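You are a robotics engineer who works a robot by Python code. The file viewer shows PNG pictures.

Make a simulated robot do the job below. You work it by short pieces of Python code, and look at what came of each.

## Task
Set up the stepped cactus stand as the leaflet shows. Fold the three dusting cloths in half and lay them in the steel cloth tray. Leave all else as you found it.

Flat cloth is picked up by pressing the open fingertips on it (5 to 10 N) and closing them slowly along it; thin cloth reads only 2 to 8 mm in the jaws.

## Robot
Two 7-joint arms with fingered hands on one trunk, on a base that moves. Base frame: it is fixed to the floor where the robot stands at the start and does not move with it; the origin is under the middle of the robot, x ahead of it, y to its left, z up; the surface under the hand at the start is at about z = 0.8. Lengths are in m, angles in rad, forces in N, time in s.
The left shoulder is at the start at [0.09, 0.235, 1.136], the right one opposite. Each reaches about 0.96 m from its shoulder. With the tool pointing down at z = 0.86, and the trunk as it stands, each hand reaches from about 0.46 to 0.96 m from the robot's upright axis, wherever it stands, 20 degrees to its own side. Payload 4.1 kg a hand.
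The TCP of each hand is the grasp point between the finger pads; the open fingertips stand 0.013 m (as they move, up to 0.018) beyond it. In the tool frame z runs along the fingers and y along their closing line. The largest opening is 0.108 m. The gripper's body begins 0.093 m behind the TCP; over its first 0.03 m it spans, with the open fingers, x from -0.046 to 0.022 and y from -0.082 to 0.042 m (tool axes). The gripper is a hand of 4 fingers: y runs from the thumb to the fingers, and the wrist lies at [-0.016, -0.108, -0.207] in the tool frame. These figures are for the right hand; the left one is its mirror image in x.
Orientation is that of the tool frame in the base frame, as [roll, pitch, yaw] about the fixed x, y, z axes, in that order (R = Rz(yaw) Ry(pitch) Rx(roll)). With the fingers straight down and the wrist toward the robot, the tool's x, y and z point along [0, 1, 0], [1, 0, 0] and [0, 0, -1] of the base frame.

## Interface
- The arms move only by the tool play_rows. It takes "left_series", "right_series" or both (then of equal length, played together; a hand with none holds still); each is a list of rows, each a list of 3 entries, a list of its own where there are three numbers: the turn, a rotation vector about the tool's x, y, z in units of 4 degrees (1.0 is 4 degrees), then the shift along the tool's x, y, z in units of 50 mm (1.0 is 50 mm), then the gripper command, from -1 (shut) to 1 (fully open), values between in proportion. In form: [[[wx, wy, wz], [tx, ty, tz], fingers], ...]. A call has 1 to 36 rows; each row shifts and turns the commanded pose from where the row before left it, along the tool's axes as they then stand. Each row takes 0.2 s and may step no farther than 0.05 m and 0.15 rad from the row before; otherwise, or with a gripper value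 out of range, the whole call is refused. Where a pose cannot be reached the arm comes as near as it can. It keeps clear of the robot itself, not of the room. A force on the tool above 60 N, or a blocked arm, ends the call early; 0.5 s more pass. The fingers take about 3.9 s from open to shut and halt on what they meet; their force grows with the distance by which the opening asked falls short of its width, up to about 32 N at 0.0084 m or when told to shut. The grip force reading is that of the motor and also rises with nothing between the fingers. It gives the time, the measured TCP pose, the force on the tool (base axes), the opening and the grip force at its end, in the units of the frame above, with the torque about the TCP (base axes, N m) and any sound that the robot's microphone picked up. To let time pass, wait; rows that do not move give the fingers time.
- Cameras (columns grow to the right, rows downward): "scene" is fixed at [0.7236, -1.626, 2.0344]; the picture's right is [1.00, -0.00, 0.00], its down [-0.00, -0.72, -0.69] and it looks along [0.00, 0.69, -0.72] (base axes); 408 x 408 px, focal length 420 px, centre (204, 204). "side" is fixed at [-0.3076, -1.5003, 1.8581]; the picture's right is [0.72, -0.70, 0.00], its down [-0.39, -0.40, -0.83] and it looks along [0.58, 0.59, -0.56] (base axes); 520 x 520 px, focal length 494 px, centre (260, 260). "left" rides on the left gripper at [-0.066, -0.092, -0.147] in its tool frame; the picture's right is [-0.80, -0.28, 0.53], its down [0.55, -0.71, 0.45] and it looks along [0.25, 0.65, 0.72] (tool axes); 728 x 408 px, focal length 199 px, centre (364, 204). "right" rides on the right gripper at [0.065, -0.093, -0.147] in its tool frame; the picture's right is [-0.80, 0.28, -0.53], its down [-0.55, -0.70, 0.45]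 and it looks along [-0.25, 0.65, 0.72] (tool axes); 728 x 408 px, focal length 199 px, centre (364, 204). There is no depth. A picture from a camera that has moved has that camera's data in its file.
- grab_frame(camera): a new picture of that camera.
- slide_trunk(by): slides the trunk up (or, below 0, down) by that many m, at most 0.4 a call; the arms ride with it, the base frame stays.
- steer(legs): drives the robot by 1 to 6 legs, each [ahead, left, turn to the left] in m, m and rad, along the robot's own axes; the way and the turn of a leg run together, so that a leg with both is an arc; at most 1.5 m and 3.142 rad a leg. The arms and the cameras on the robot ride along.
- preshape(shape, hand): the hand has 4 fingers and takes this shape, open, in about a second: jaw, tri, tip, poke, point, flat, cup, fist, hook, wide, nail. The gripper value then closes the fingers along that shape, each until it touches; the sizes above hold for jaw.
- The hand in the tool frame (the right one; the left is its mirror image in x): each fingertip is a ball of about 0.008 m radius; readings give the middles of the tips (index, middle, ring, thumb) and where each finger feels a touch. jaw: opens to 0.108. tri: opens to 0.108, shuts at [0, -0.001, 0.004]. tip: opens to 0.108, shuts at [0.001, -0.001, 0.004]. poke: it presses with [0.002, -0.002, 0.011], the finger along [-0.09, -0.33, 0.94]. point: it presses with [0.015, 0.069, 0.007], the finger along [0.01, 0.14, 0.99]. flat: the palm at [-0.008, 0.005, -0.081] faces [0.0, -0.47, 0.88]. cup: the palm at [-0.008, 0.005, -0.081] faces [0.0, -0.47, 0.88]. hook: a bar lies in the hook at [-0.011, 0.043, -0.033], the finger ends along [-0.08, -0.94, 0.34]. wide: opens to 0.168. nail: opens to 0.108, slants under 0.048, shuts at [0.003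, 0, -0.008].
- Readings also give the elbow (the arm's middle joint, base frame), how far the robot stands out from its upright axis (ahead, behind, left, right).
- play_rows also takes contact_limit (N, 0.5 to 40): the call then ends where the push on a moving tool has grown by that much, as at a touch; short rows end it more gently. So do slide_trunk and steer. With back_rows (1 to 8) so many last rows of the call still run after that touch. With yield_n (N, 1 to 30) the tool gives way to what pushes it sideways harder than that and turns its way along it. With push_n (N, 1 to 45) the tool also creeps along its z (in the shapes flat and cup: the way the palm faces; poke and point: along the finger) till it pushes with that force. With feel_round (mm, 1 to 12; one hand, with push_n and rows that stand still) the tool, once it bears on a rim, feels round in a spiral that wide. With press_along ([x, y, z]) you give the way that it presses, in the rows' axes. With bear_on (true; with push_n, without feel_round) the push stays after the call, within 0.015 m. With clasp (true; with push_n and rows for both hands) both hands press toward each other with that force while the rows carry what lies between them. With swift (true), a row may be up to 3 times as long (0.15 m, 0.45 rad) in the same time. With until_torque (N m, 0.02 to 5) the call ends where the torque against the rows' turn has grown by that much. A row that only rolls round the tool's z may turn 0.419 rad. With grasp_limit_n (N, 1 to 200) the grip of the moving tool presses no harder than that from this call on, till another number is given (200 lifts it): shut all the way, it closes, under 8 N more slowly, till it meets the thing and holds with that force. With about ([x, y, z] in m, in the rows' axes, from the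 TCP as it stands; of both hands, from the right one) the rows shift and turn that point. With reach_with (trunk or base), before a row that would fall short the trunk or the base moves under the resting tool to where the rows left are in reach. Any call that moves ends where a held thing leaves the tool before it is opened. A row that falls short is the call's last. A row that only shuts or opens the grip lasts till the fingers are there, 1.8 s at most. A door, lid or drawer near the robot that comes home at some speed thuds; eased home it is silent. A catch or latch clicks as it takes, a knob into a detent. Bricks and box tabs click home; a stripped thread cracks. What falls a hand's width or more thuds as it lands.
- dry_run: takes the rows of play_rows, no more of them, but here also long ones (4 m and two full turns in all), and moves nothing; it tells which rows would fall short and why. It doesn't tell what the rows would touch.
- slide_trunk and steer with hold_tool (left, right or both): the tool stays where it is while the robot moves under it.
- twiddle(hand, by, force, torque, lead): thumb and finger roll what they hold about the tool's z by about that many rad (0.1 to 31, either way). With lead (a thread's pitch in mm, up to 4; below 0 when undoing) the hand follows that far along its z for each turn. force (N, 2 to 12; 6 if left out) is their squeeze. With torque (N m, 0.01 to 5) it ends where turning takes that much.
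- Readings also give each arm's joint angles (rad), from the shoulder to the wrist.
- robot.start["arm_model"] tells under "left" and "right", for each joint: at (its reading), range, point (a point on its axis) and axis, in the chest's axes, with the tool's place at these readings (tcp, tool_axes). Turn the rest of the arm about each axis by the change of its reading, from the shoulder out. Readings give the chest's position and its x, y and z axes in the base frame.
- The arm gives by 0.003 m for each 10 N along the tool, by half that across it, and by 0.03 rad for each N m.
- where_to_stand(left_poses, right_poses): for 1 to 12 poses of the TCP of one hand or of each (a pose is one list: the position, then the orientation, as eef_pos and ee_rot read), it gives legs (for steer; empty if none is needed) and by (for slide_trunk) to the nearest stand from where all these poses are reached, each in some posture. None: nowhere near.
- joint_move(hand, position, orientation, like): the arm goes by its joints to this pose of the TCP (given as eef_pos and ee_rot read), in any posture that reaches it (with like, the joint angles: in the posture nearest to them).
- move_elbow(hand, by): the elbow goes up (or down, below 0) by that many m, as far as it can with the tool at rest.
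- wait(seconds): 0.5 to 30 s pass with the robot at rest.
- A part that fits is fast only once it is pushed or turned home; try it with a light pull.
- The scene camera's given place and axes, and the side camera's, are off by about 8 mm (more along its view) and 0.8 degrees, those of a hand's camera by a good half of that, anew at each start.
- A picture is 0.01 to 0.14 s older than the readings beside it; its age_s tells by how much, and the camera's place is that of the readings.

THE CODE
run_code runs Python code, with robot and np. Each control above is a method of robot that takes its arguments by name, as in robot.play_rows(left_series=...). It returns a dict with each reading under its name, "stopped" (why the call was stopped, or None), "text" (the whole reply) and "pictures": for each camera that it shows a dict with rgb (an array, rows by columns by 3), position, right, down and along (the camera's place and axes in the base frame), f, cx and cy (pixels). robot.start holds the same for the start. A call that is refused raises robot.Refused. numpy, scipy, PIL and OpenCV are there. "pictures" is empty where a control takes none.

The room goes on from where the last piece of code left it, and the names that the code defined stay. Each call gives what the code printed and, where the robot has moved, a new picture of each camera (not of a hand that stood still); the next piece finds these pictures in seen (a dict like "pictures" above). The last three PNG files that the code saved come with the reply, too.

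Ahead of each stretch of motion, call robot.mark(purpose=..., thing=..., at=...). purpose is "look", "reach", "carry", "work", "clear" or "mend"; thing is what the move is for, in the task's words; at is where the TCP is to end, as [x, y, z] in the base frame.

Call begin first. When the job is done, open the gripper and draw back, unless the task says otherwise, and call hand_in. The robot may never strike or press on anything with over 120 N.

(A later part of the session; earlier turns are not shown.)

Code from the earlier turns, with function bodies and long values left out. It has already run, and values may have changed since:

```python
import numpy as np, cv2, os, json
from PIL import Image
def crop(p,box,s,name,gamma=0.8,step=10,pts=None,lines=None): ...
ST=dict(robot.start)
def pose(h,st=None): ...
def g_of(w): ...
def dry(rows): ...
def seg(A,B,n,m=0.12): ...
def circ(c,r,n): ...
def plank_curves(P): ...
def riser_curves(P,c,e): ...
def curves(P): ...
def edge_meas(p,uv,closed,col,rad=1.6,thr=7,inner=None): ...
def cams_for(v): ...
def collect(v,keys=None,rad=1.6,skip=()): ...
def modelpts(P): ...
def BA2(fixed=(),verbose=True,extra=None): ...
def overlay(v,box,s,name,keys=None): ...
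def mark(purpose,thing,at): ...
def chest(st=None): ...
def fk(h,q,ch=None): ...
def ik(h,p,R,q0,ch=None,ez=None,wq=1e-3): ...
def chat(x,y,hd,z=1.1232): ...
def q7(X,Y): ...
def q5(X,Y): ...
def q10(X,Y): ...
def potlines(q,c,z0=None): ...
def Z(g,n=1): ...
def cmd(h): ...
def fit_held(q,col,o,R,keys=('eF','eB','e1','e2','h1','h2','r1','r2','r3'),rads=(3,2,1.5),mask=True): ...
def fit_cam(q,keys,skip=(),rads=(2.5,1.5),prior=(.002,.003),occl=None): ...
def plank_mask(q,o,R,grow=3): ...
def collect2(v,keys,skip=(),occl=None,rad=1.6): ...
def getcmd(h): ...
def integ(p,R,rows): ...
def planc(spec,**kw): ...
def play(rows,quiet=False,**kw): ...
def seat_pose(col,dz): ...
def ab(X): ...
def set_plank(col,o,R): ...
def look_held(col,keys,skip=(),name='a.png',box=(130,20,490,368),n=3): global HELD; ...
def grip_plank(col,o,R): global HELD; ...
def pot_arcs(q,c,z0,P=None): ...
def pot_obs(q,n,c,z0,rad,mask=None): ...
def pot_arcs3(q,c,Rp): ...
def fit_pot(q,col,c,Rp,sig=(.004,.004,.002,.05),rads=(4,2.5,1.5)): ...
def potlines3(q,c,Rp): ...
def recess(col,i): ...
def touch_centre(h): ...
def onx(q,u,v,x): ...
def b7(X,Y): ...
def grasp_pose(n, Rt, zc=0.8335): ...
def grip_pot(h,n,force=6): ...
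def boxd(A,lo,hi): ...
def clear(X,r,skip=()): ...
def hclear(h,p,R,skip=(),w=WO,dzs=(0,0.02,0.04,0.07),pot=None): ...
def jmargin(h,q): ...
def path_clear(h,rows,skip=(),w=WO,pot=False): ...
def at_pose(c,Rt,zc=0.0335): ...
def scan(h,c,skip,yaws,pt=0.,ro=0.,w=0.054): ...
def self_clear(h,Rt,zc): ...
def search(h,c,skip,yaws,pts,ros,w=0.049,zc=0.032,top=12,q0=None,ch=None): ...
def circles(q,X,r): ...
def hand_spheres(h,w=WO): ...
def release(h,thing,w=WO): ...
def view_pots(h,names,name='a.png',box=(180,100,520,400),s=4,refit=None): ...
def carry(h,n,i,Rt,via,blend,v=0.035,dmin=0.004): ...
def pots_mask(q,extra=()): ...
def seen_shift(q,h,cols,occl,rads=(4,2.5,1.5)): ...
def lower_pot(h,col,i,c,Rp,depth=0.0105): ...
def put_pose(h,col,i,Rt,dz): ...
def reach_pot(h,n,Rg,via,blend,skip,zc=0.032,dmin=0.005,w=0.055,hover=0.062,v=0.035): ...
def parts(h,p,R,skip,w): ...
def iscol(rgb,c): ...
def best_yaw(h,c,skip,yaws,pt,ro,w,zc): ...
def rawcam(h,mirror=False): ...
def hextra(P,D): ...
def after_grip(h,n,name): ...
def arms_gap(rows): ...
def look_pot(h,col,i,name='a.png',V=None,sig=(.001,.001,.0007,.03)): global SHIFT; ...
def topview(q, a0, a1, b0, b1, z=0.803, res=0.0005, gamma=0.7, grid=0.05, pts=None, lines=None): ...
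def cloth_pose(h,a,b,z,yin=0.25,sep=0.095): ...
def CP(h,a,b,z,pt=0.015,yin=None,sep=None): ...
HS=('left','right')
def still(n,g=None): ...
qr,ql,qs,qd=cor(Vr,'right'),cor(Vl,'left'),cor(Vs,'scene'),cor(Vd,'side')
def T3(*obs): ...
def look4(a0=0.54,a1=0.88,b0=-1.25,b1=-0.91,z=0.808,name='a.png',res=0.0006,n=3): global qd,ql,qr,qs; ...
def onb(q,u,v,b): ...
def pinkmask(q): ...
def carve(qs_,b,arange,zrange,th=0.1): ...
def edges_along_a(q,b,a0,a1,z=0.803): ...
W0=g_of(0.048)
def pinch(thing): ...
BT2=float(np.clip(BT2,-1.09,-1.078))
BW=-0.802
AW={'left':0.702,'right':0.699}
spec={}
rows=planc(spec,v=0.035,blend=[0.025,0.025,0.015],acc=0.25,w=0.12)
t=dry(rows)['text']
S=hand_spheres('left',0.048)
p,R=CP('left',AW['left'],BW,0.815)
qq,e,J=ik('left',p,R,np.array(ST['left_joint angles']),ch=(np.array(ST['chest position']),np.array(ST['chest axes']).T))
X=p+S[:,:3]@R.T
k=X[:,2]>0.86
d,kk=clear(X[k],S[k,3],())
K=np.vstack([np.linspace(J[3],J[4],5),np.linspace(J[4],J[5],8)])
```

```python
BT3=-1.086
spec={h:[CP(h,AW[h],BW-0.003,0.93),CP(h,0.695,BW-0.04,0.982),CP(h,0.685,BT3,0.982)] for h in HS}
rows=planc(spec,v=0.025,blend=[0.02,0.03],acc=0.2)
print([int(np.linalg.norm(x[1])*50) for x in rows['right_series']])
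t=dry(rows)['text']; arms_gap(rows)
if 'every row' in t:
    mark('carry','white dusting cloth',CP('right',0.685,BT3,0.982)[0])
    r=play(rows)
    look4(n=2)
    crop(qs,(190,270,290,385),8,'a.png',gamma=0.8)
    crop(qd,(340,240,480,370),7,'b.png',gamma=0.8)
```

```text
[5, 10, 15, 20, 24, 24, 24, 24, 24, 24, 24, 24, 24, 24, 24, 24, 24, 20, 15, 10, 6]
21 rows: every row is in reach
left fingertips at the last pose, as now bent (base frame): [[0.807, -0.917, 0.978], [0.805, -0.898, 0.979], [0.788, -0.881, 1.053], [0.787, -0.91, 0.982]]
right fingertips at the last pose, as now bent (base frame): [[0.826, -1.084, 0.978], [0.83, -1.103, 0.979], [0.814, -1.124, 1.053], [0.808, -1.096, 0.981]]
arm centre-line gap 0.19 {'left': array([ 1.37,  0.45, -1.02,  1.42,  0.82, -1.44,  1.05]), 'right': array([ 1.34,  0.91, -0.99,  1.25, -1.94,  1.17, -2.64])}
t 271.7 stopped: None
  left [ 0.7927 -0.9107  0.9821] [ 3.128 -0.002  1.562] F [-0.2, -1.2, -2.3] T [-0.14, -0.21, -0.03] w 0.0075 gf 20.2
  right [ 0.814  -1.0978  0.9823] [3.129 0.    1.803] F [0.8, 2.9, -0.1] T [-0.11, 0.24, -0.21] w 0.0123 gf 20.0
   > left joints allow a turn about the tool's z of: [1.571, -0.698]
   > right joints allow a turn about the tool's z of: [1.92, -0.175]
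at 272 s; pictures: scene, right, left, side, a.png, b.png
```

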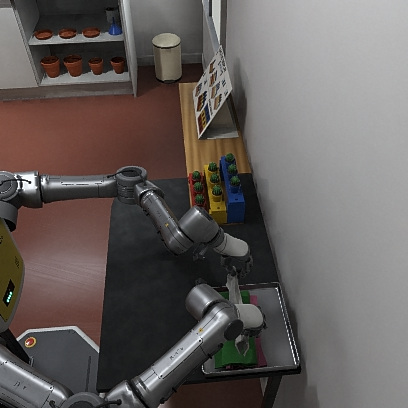

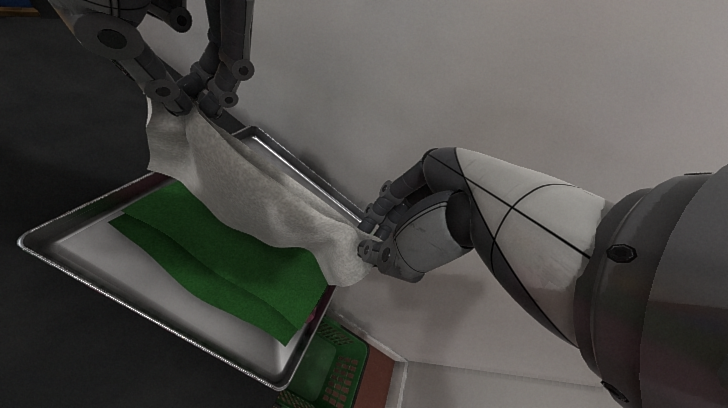

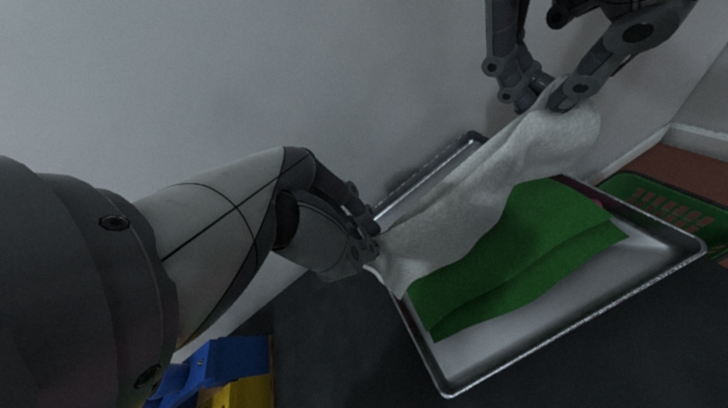

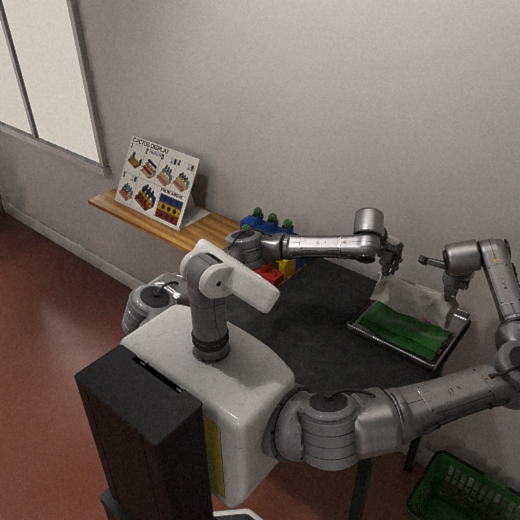

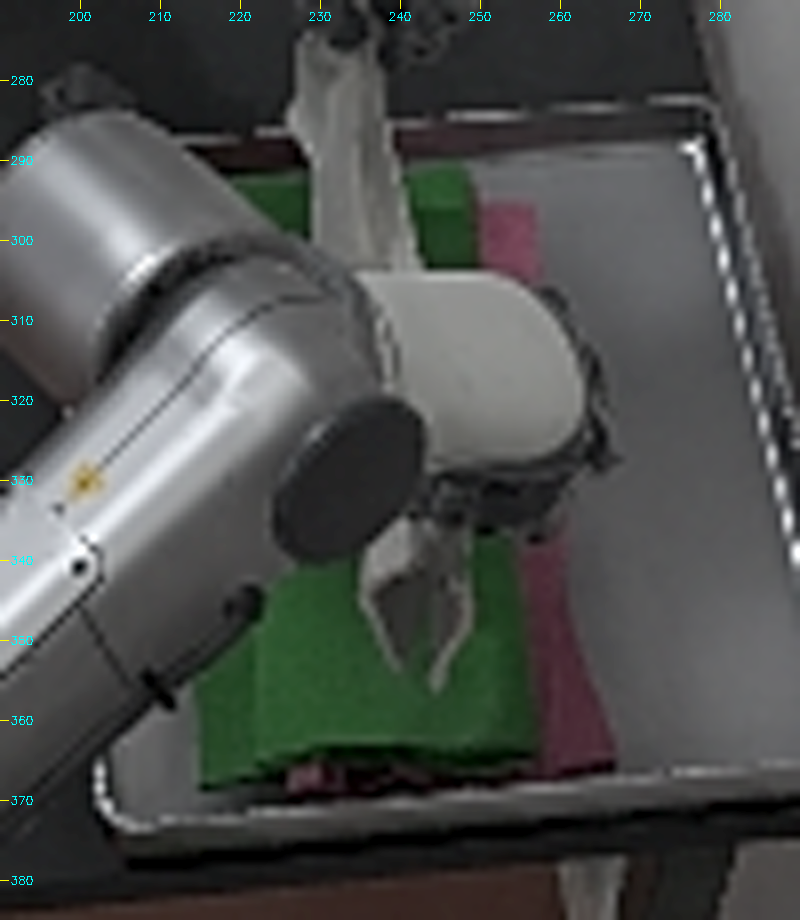

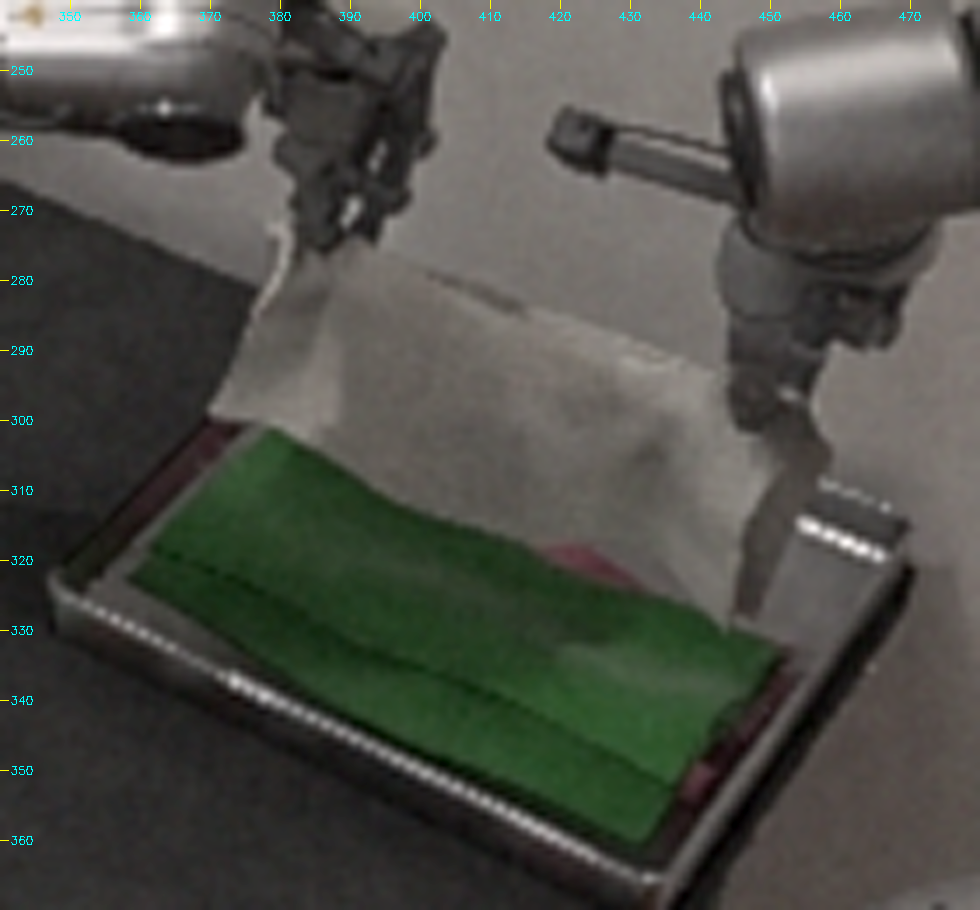

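```python
look4(n=4)
print('near-right',T3((qs,240,354.5),(qd,444,330),(qr,327,284)))
print('far-right',T3((qs,244.5,356),(qd,447.5,329)))
print('near-left',T3((qr,147,168),(ql,399,298),(qd,369.5,299.5)))
crop(qr,(90,80,400,360),4,'a.png',step=20,gamma=0.55)
crop(ql,(350,60,660,350),4,'b.png',step=20,gamma=0.55)
print('green under corners',T3((qr,107,222),(ql,434,343)),T3((qr,285,346),(ql,628,237)))
print('green top corners',T3((qr,122,211),(ql,428,331)),T3((qr,297,329),(ql,612,216)))
```

```text
near-right (array([ 0.6749, -1.1955,  0.8722]), [0.0008, 0.0003, 0.001])
far-right (array([ 0.6879, -1.2007,  0.8705]), [0.0004, 0.0004])
near-left (array([ 0.6667, -0.9602,  0.8704]), [0.0011, 0.002, 0.001])
green under corners (array([ 0.6161, -0.9556,  0.8079]), [0.0007, 0.0007]) (array([ 0.6036, -1.2047,  0.8034]), [0.0003, 0.0003])
green top corners (array([ 0.6293, -0.9603,  0.8217]), [0.0, 0.0]) (array([ 0.622 , -1.1993,  0.8361]), [0.0004, 0.0004])
at 273 s; pictures: a.png, b.png
```

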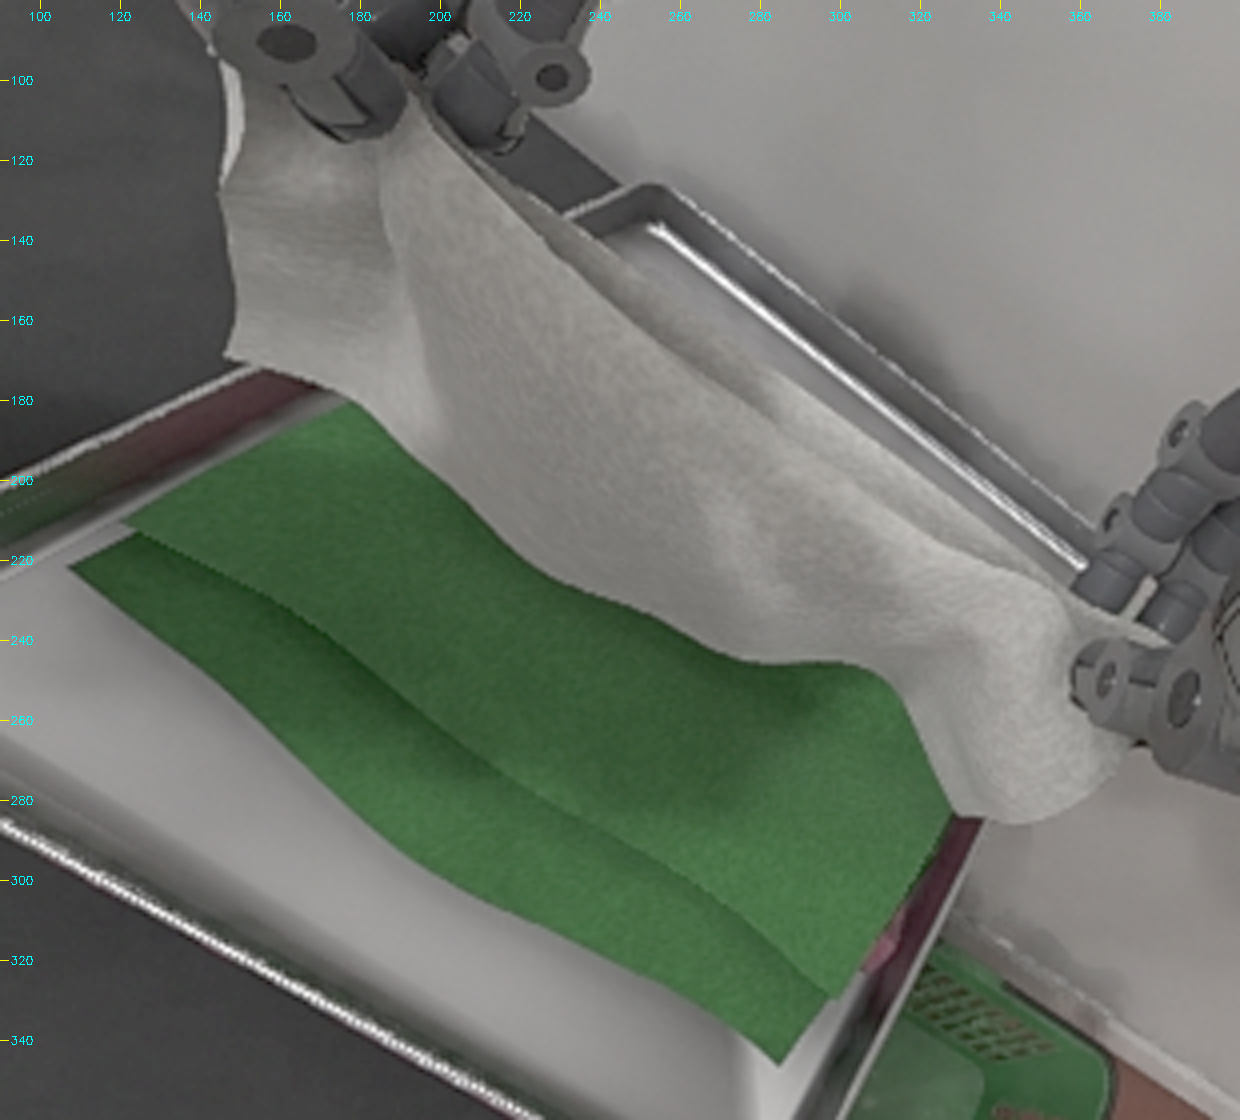

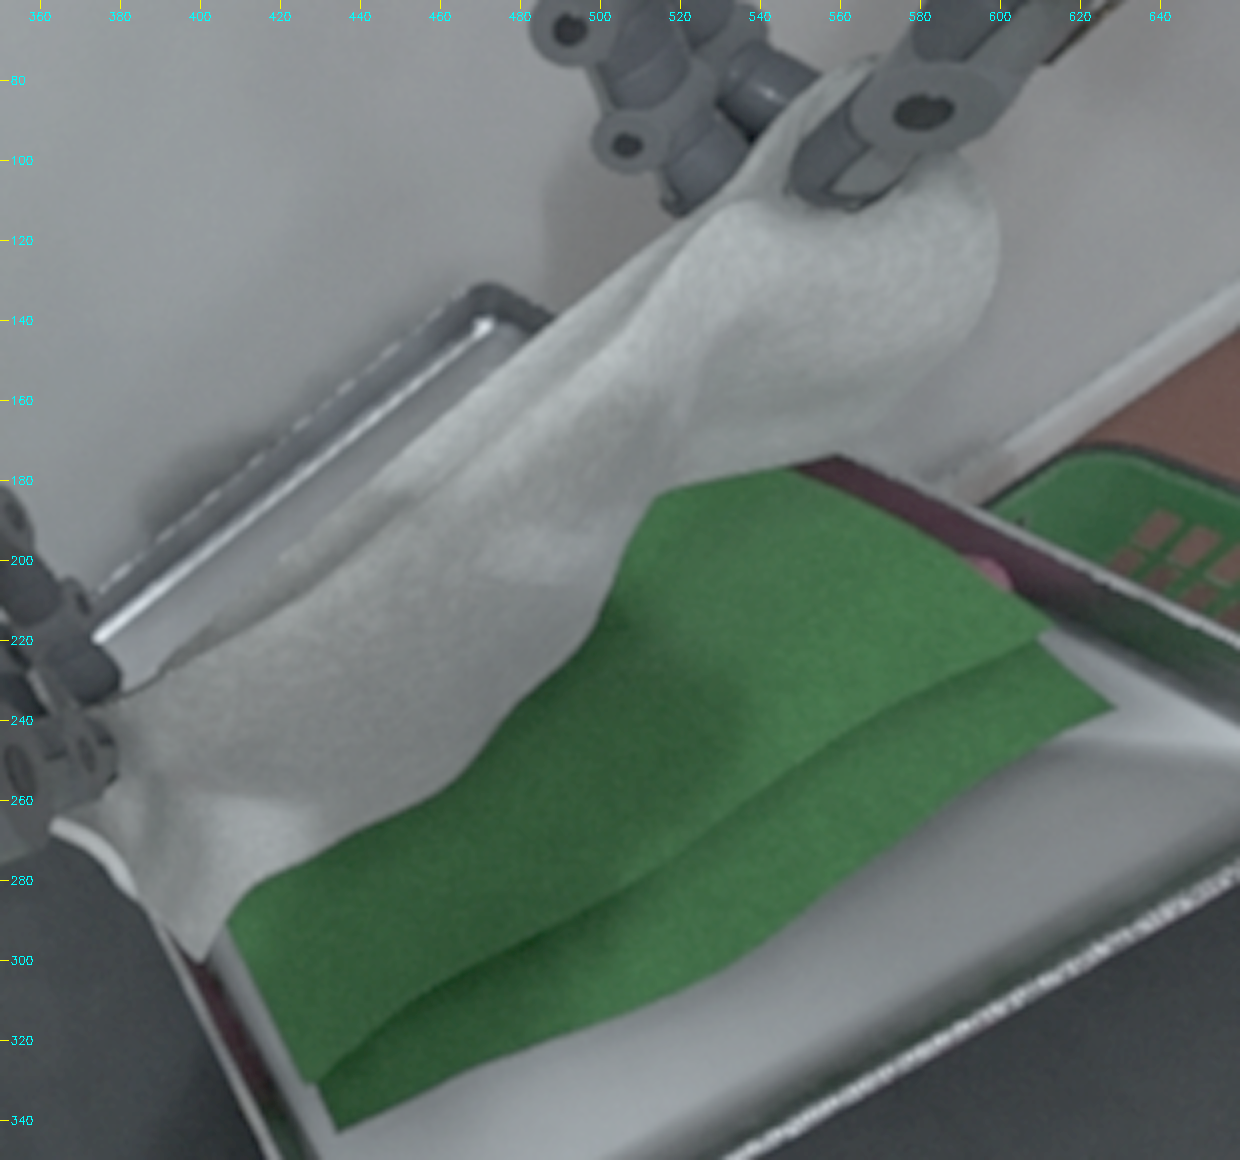

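```python
BT3=-1.087
rows=planc({h:[CP(h,a,BT3,z,p_) for a,z,p_ in [(0.713,0.947,0.03),(0.755,0.905,0.1),(0.785,0.862,0.18),(0.797,0.838,0.2)]] for h in HS},v=0.018,blend=0.02,acc=0.35)
print([int(np.linalg.norm(x[1])*50) for x in rows['right_series']])
t=dry(rows)['text']; arms_gap(rows)
dd=[path_clear(h,rows,w=0.028) for h in HS]
if 'every row' in t and min(dd)>0.006:
    mark('carry','white dusting cloth',CP('right',0.797,BT3,0.838)[0])
    r=play(rows)
    look4(n=3,z=0.828)
    crop(qr,(270,200,440,408),5,'b.png',step=20,gamma=0.6)
    crop(ql,(320,200,490,408),5,'c.png',step=20,gamma=0.6)
```

```text
[5, 10, 16, 16, 16, 17, 16, 16, 17, 16, 16, 10, 5]
13 rows: every row is in reach
left fingertips at the last pose, as now bent (base frame): [[0.916, -0.906, 0.837], [0.914, -0.886, 0.837], [0.886, -0.869, 0.907], [0.899, -0.898, 0.836]]
right fingertips at the last pose, as now bent (base frame): [[0.937, -1.072, 0.837], [0.941, -1.091, 0.838], [0.914, -1.115, 0.907], [0.919, -1.084, 0.836]]
arm centre-line gap 0.19 {'left': array([ 1.28,  0.23, -1.17,  0.84,  0.58, -0.87,  1.01]), 'right': array([ 1.21,  0.64, -1.  ,  0.77, -2.06,  0.7 , -2.84])}
path clearance (0.0082, 'wall', 12)
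path clearance (0.0082, 'wall', 12)
t 276.6 stopped: None
  left [ 0.9049 -0.8991  0.8386] [ 2.946 -0.005  1.561] F [-0.8, -1.0, -1.2] T [-0.13, -0.24, 0.03] w 0.0066 gf 19.1
  right [ 0.9263 -1.0867  0.8373] [2.946 0.002 1.808] F [0.1, 3.2, 0.5] T [-0.03, 0.23, -0.21] w 0.0117 gf 19.6
   > left joints allow a turn about the tool's z of: [0.524, -0.524]
   > right joints allow a turn about the tool's z of: [1.222, 0.0]
at 277 s; pictures: scene, right, left, side, a.png, b.png, c.png
```

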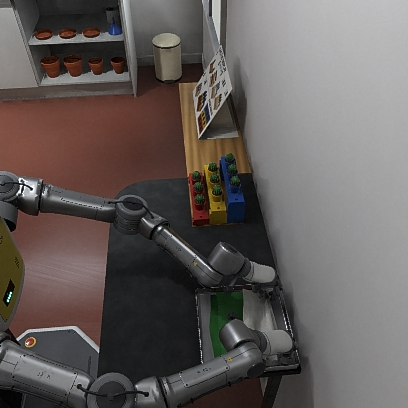

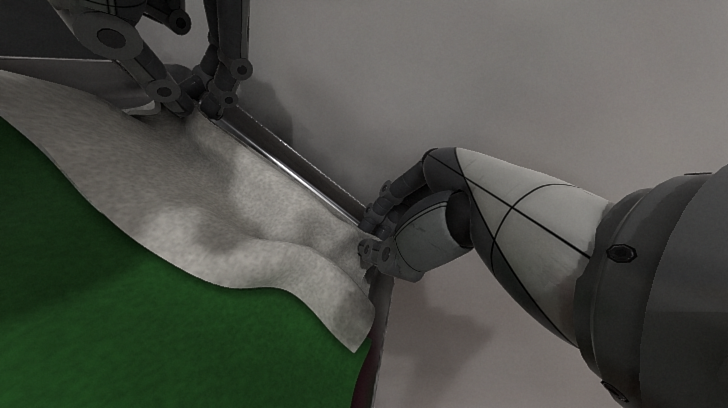

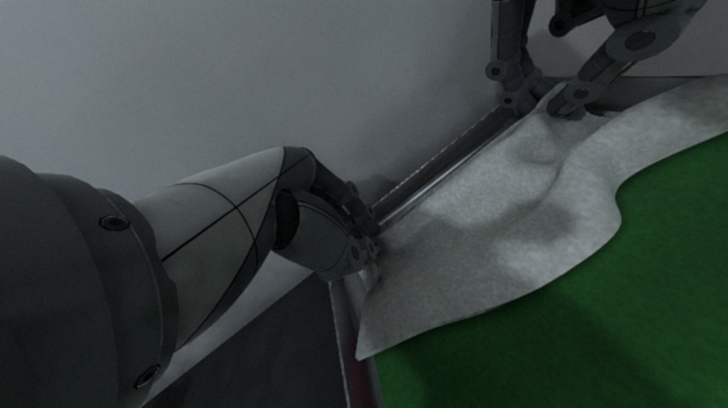

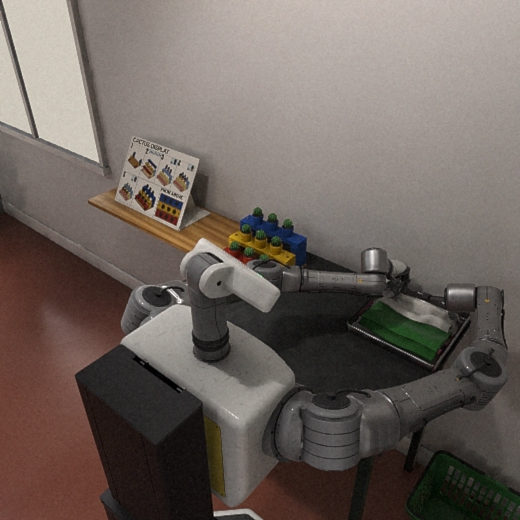

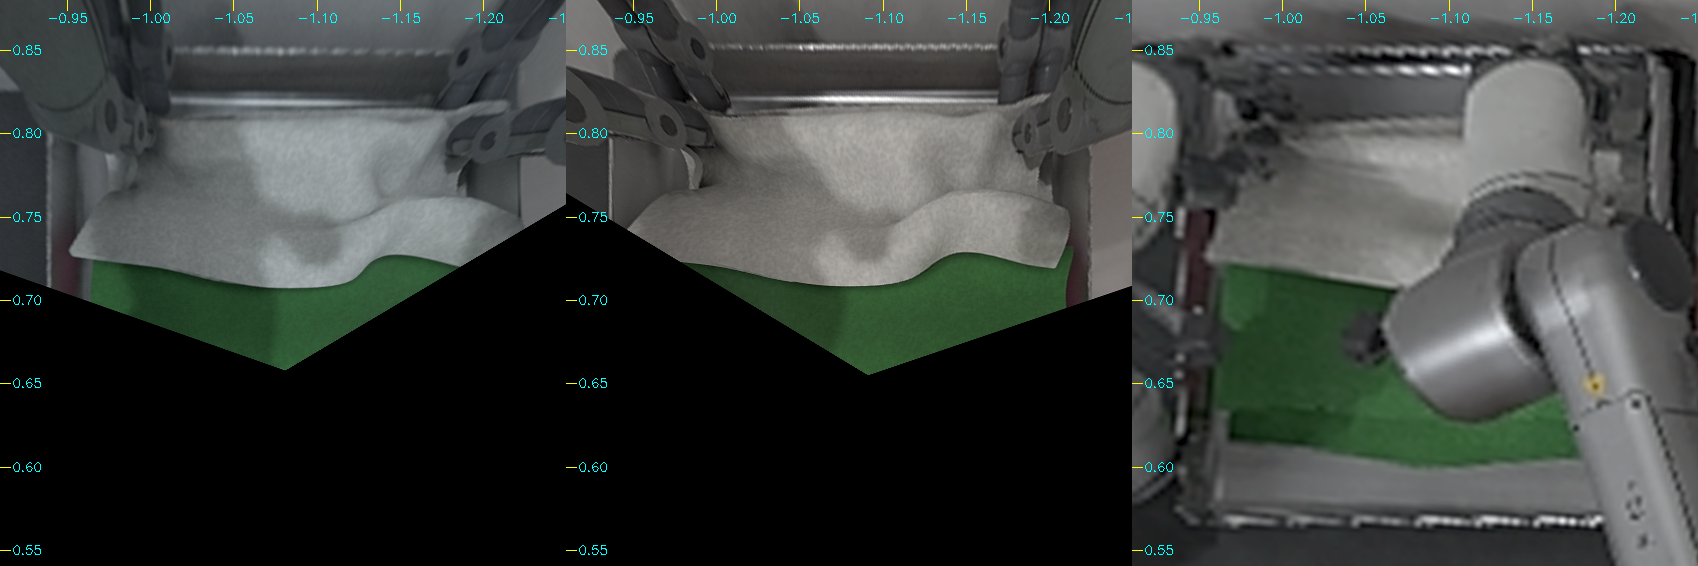

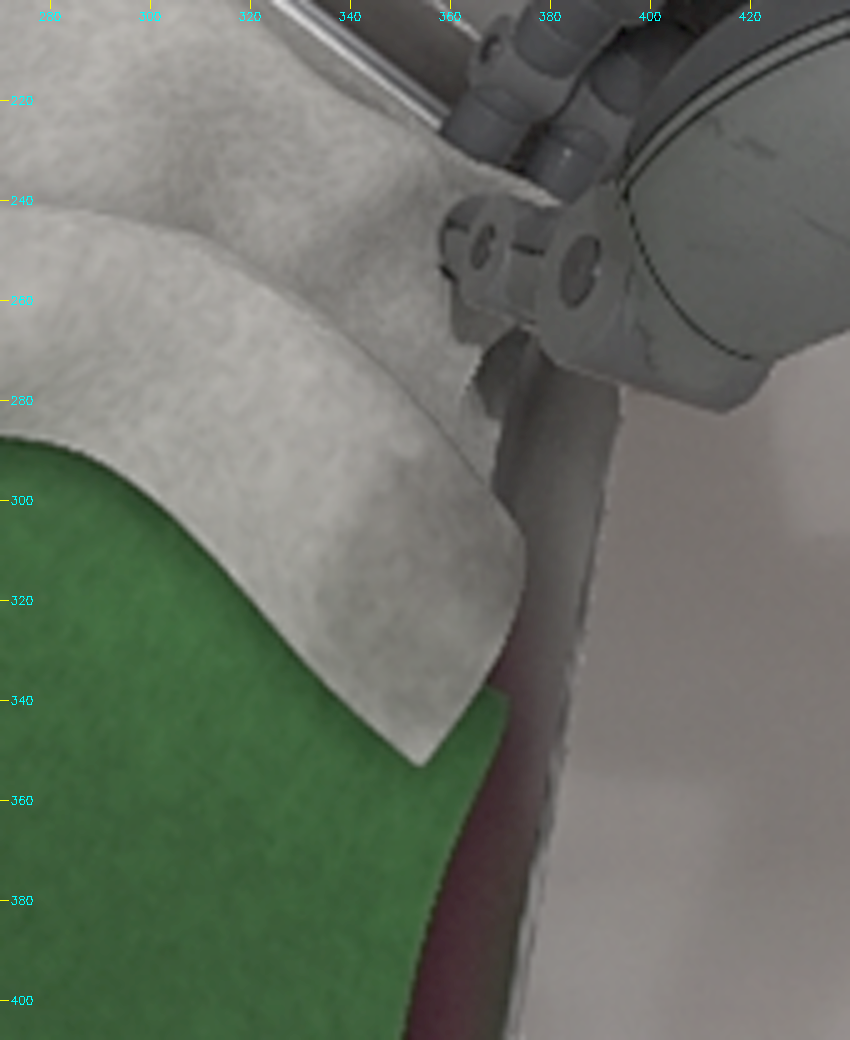

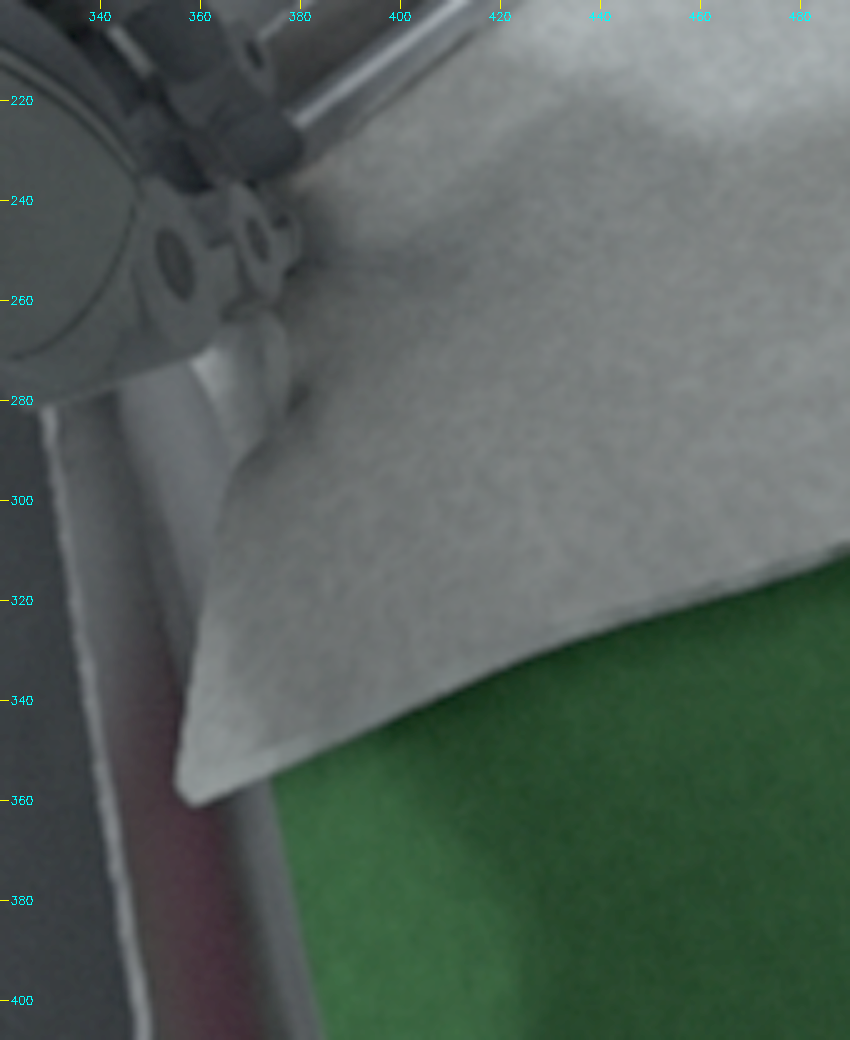

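```python
look4(n=6,z=0.828)
crop(qd,(345,280,475,370),9,'a.png',gamma=0.7)
crop(qs,(200,270,310,385),9,'b.png',gamma=0.7)
crop(qr,(0,40,260,240),5,'c.png',step=20,gamma=0.55)
```

```text
at 277 s; pictures: a.png, b.png, c.png
```

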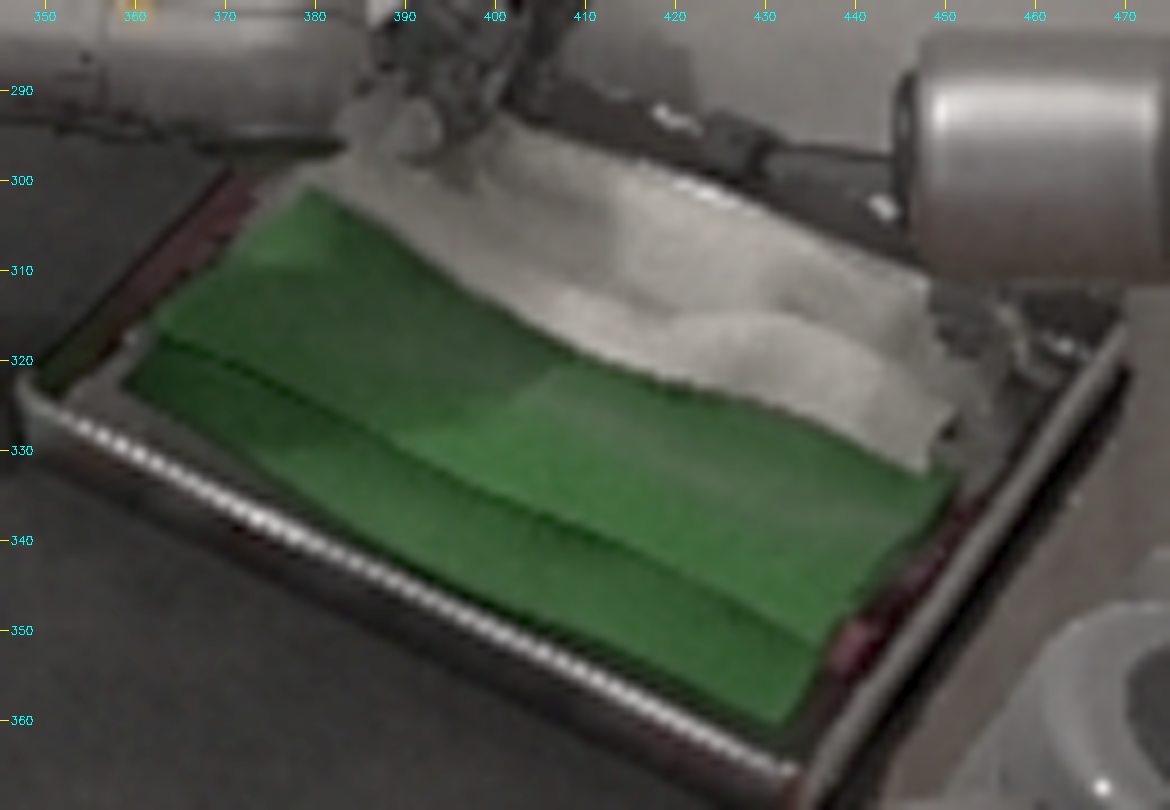

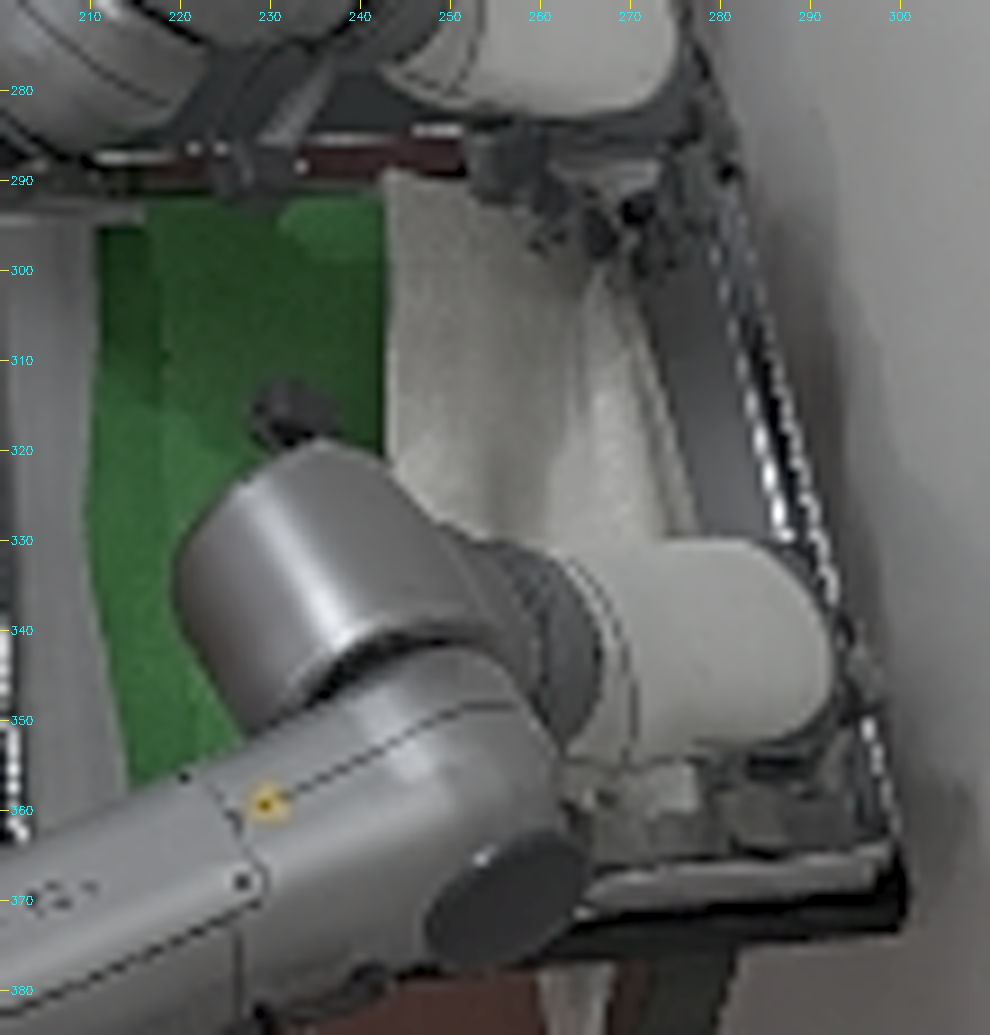

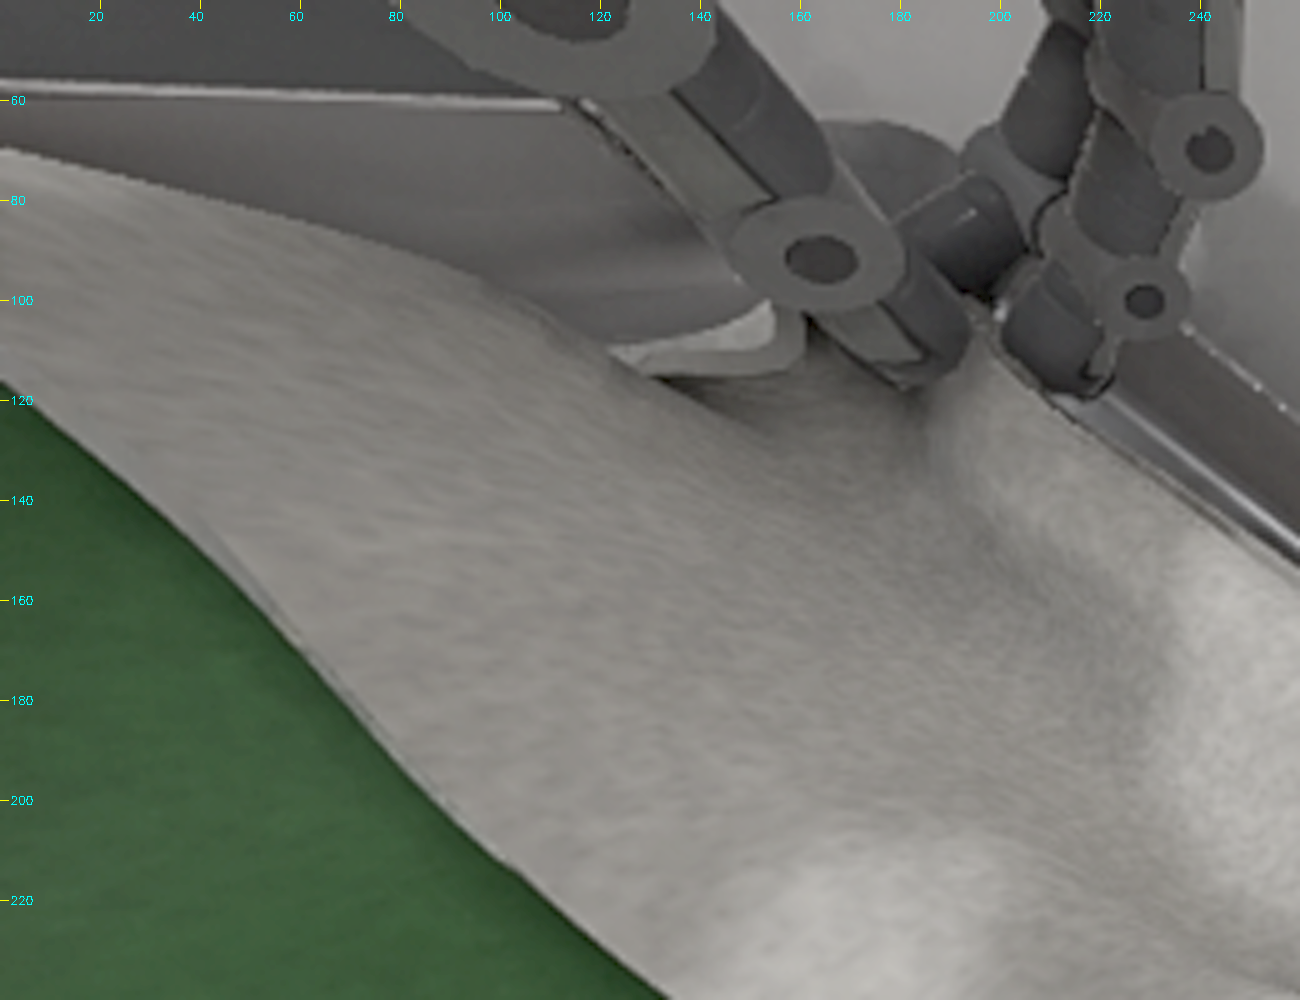

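```python
SEP=0.098
rows=planc({h:[CP(h,a,BT3,z,p_) for a,z,p_ in [(0.775,0.90,0.15),(0.725,0.975,0.05),(0.648,0.975,0.0)]] for h in HS},v=0.022,blend=0.03,acc=0.25)
print([int(np.linalg.norm(x[1])*50) for x in rows['right_series']])
t=dry(rows)['text']
if 'every row' in t:
    mark('mend','white dusting cloth',CP('right',0.648,BT3,0.975)[0])
    r=play(rows)
    look4(n=2)
    crop(qs,(190,270,290,385),8,'a.png',gamma=0.8)
    crop(qd,(340,240,480,370),7,'b.png',gamma=0.8)
```

```text
[5, 10, 15, 19, 20, 20, 20, 20, 20, 20, 19, 15, 10, 5]
14 rows: every row is in reach
left fingertips at the last pose, as now bent (base frame): [[0.769, -0.92, 0.971], [0.766, -0.9, 0.972], [0.752, -0.883, 1.046], [0.752, -0.912, 0.974]]
right fingertips at the last pose, as now bent (base frame): [[0.79, -1.092, 0.971], [0.793, -1.111, 0.971], [0.78, -1.132, 1.046], [0.772, -1.104, 0.974]]
t 279.9 stopped: None
  left [ 0.7562 -0.9136  0.9755] [3.14  0.002 1.559] F [1.8, -5.5, -1.6] T [0.02, 0.07, -0.07] w 0.0051 gf 20.3
  right [ 0.7779 -1.1048  0.9751] [ 3.136 -0.004  1.808] F [0.4, 6.0, 0.9] T [-0.07, 0.19, -0.2] w 0.0081 gf 19.6
   > left joints allow a turn about the tool's z of: [1.92, -0.873]
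   > right joints allow a turn about the tool's z of: [2.269, -0.175]
at 280 s; pictures: scene, right, left, side, a.png, b.png
```

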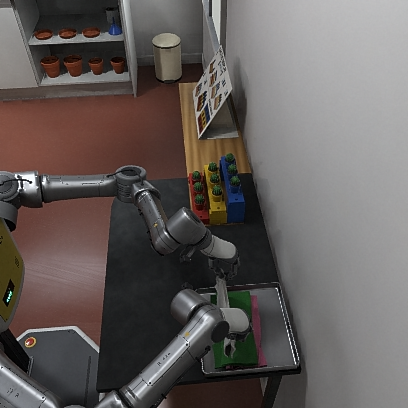

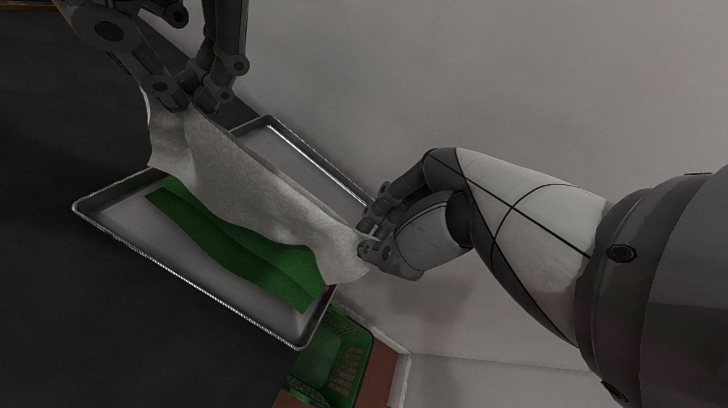

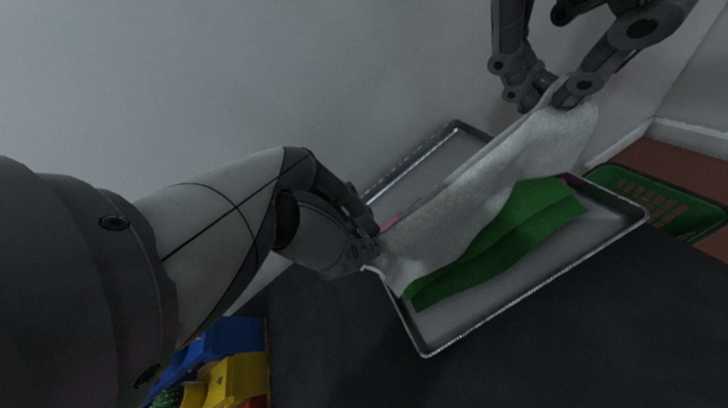

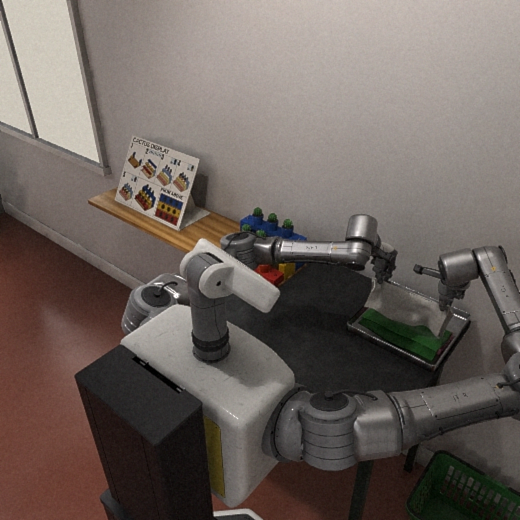

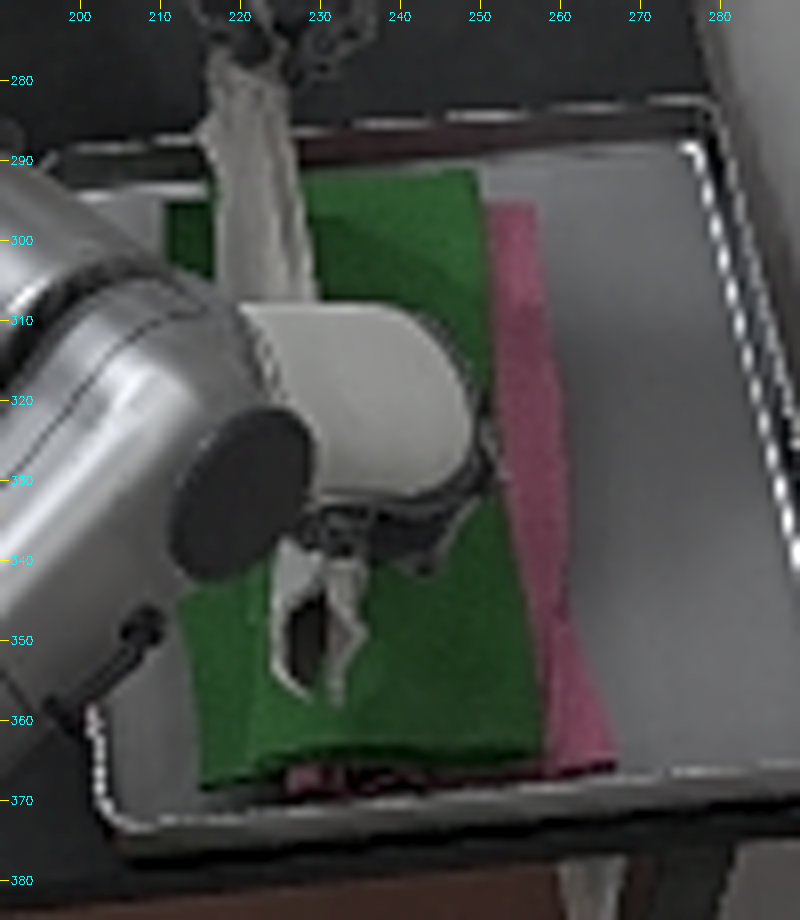

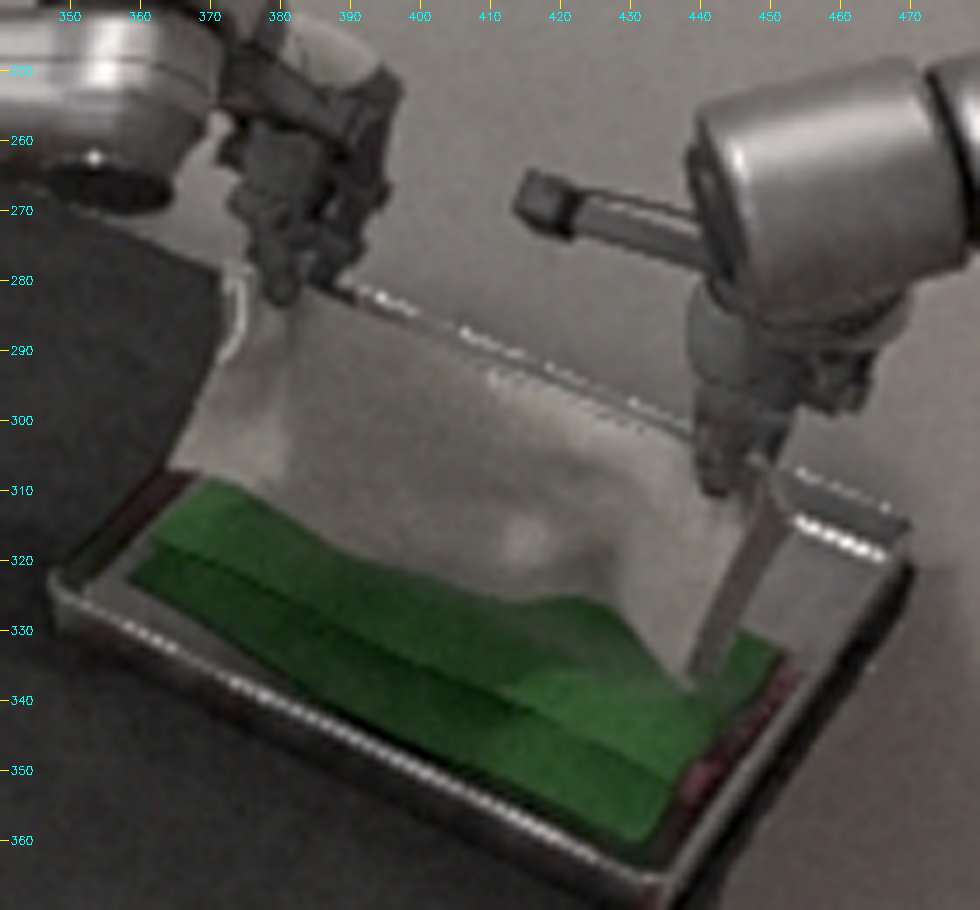

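```python
SEP=0.096
rows=planc({h:[CP(h,a,BT3,z,p_) for a,z,p_ in [(0.657,0.952,0.0),(0.70,0.926,0.02),(0.728,0.905,0.05)]] for h in HS},v=0.016,blend=0.012,acc=0.5)
print([int(np.linalg.norm(x[1])*50) for x in rows['right_series']])
t=dry(rows)['text']
if 'every row' in t:
    mark('carry','white dusting cloth',CP('right',0.797,BT3,0.836)[0])
    r=play(rows)
    look4(n=3,z=0.835,name='c.png')
    crop(qs,(200,290,290,385),10,'a.png',gamma=0.8)
    crop(qd,(345,260,480,370),8,'b.png',gamma=0.8)
```

```text
[5, 12, 14, 14, 14, 14, 14, 12, 5]
9 rows: every row is in reach
left fingertips at the last pose, as now bent (base frame): [[0.849, -0.912, 0.902], [0.846, -0.892, 0.902], [0.828, -0.876, 0.976], [0.831, -0.905, 0.903]]
right fingertips at the last pose, as now bent (base frame): [[0.868, -1.081, 0.901], [0.871, -1.099, 0.901], [0.856, -1.121, 0.976], [0.851, -1.093, 0.904]]
t 284.1 stopped: None
  left [ 0.8362 -0.9055  0.9052] [ 3.095 -0.003  1.559] F [0.2, -2.2, -0.5] T [-0.12, 0.01, -0.05] w 0.0051 gf 20.0
  right [ 0.857  -1.0945  0.9052] [3.094 0.    1.805] F [-0.8, 3.6, 0.3] T [-0.16, 0.01, -0.13] w 0.0081 gf 19.9
   > left joints allow a turn about the tool's z of: [1.222, -0.873]
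   > right joints allow a turn about the tool's z of: [1.571, -0.175]
at 284 s; pictures: scene, right, left, side, c.png, a.png, b.png
```

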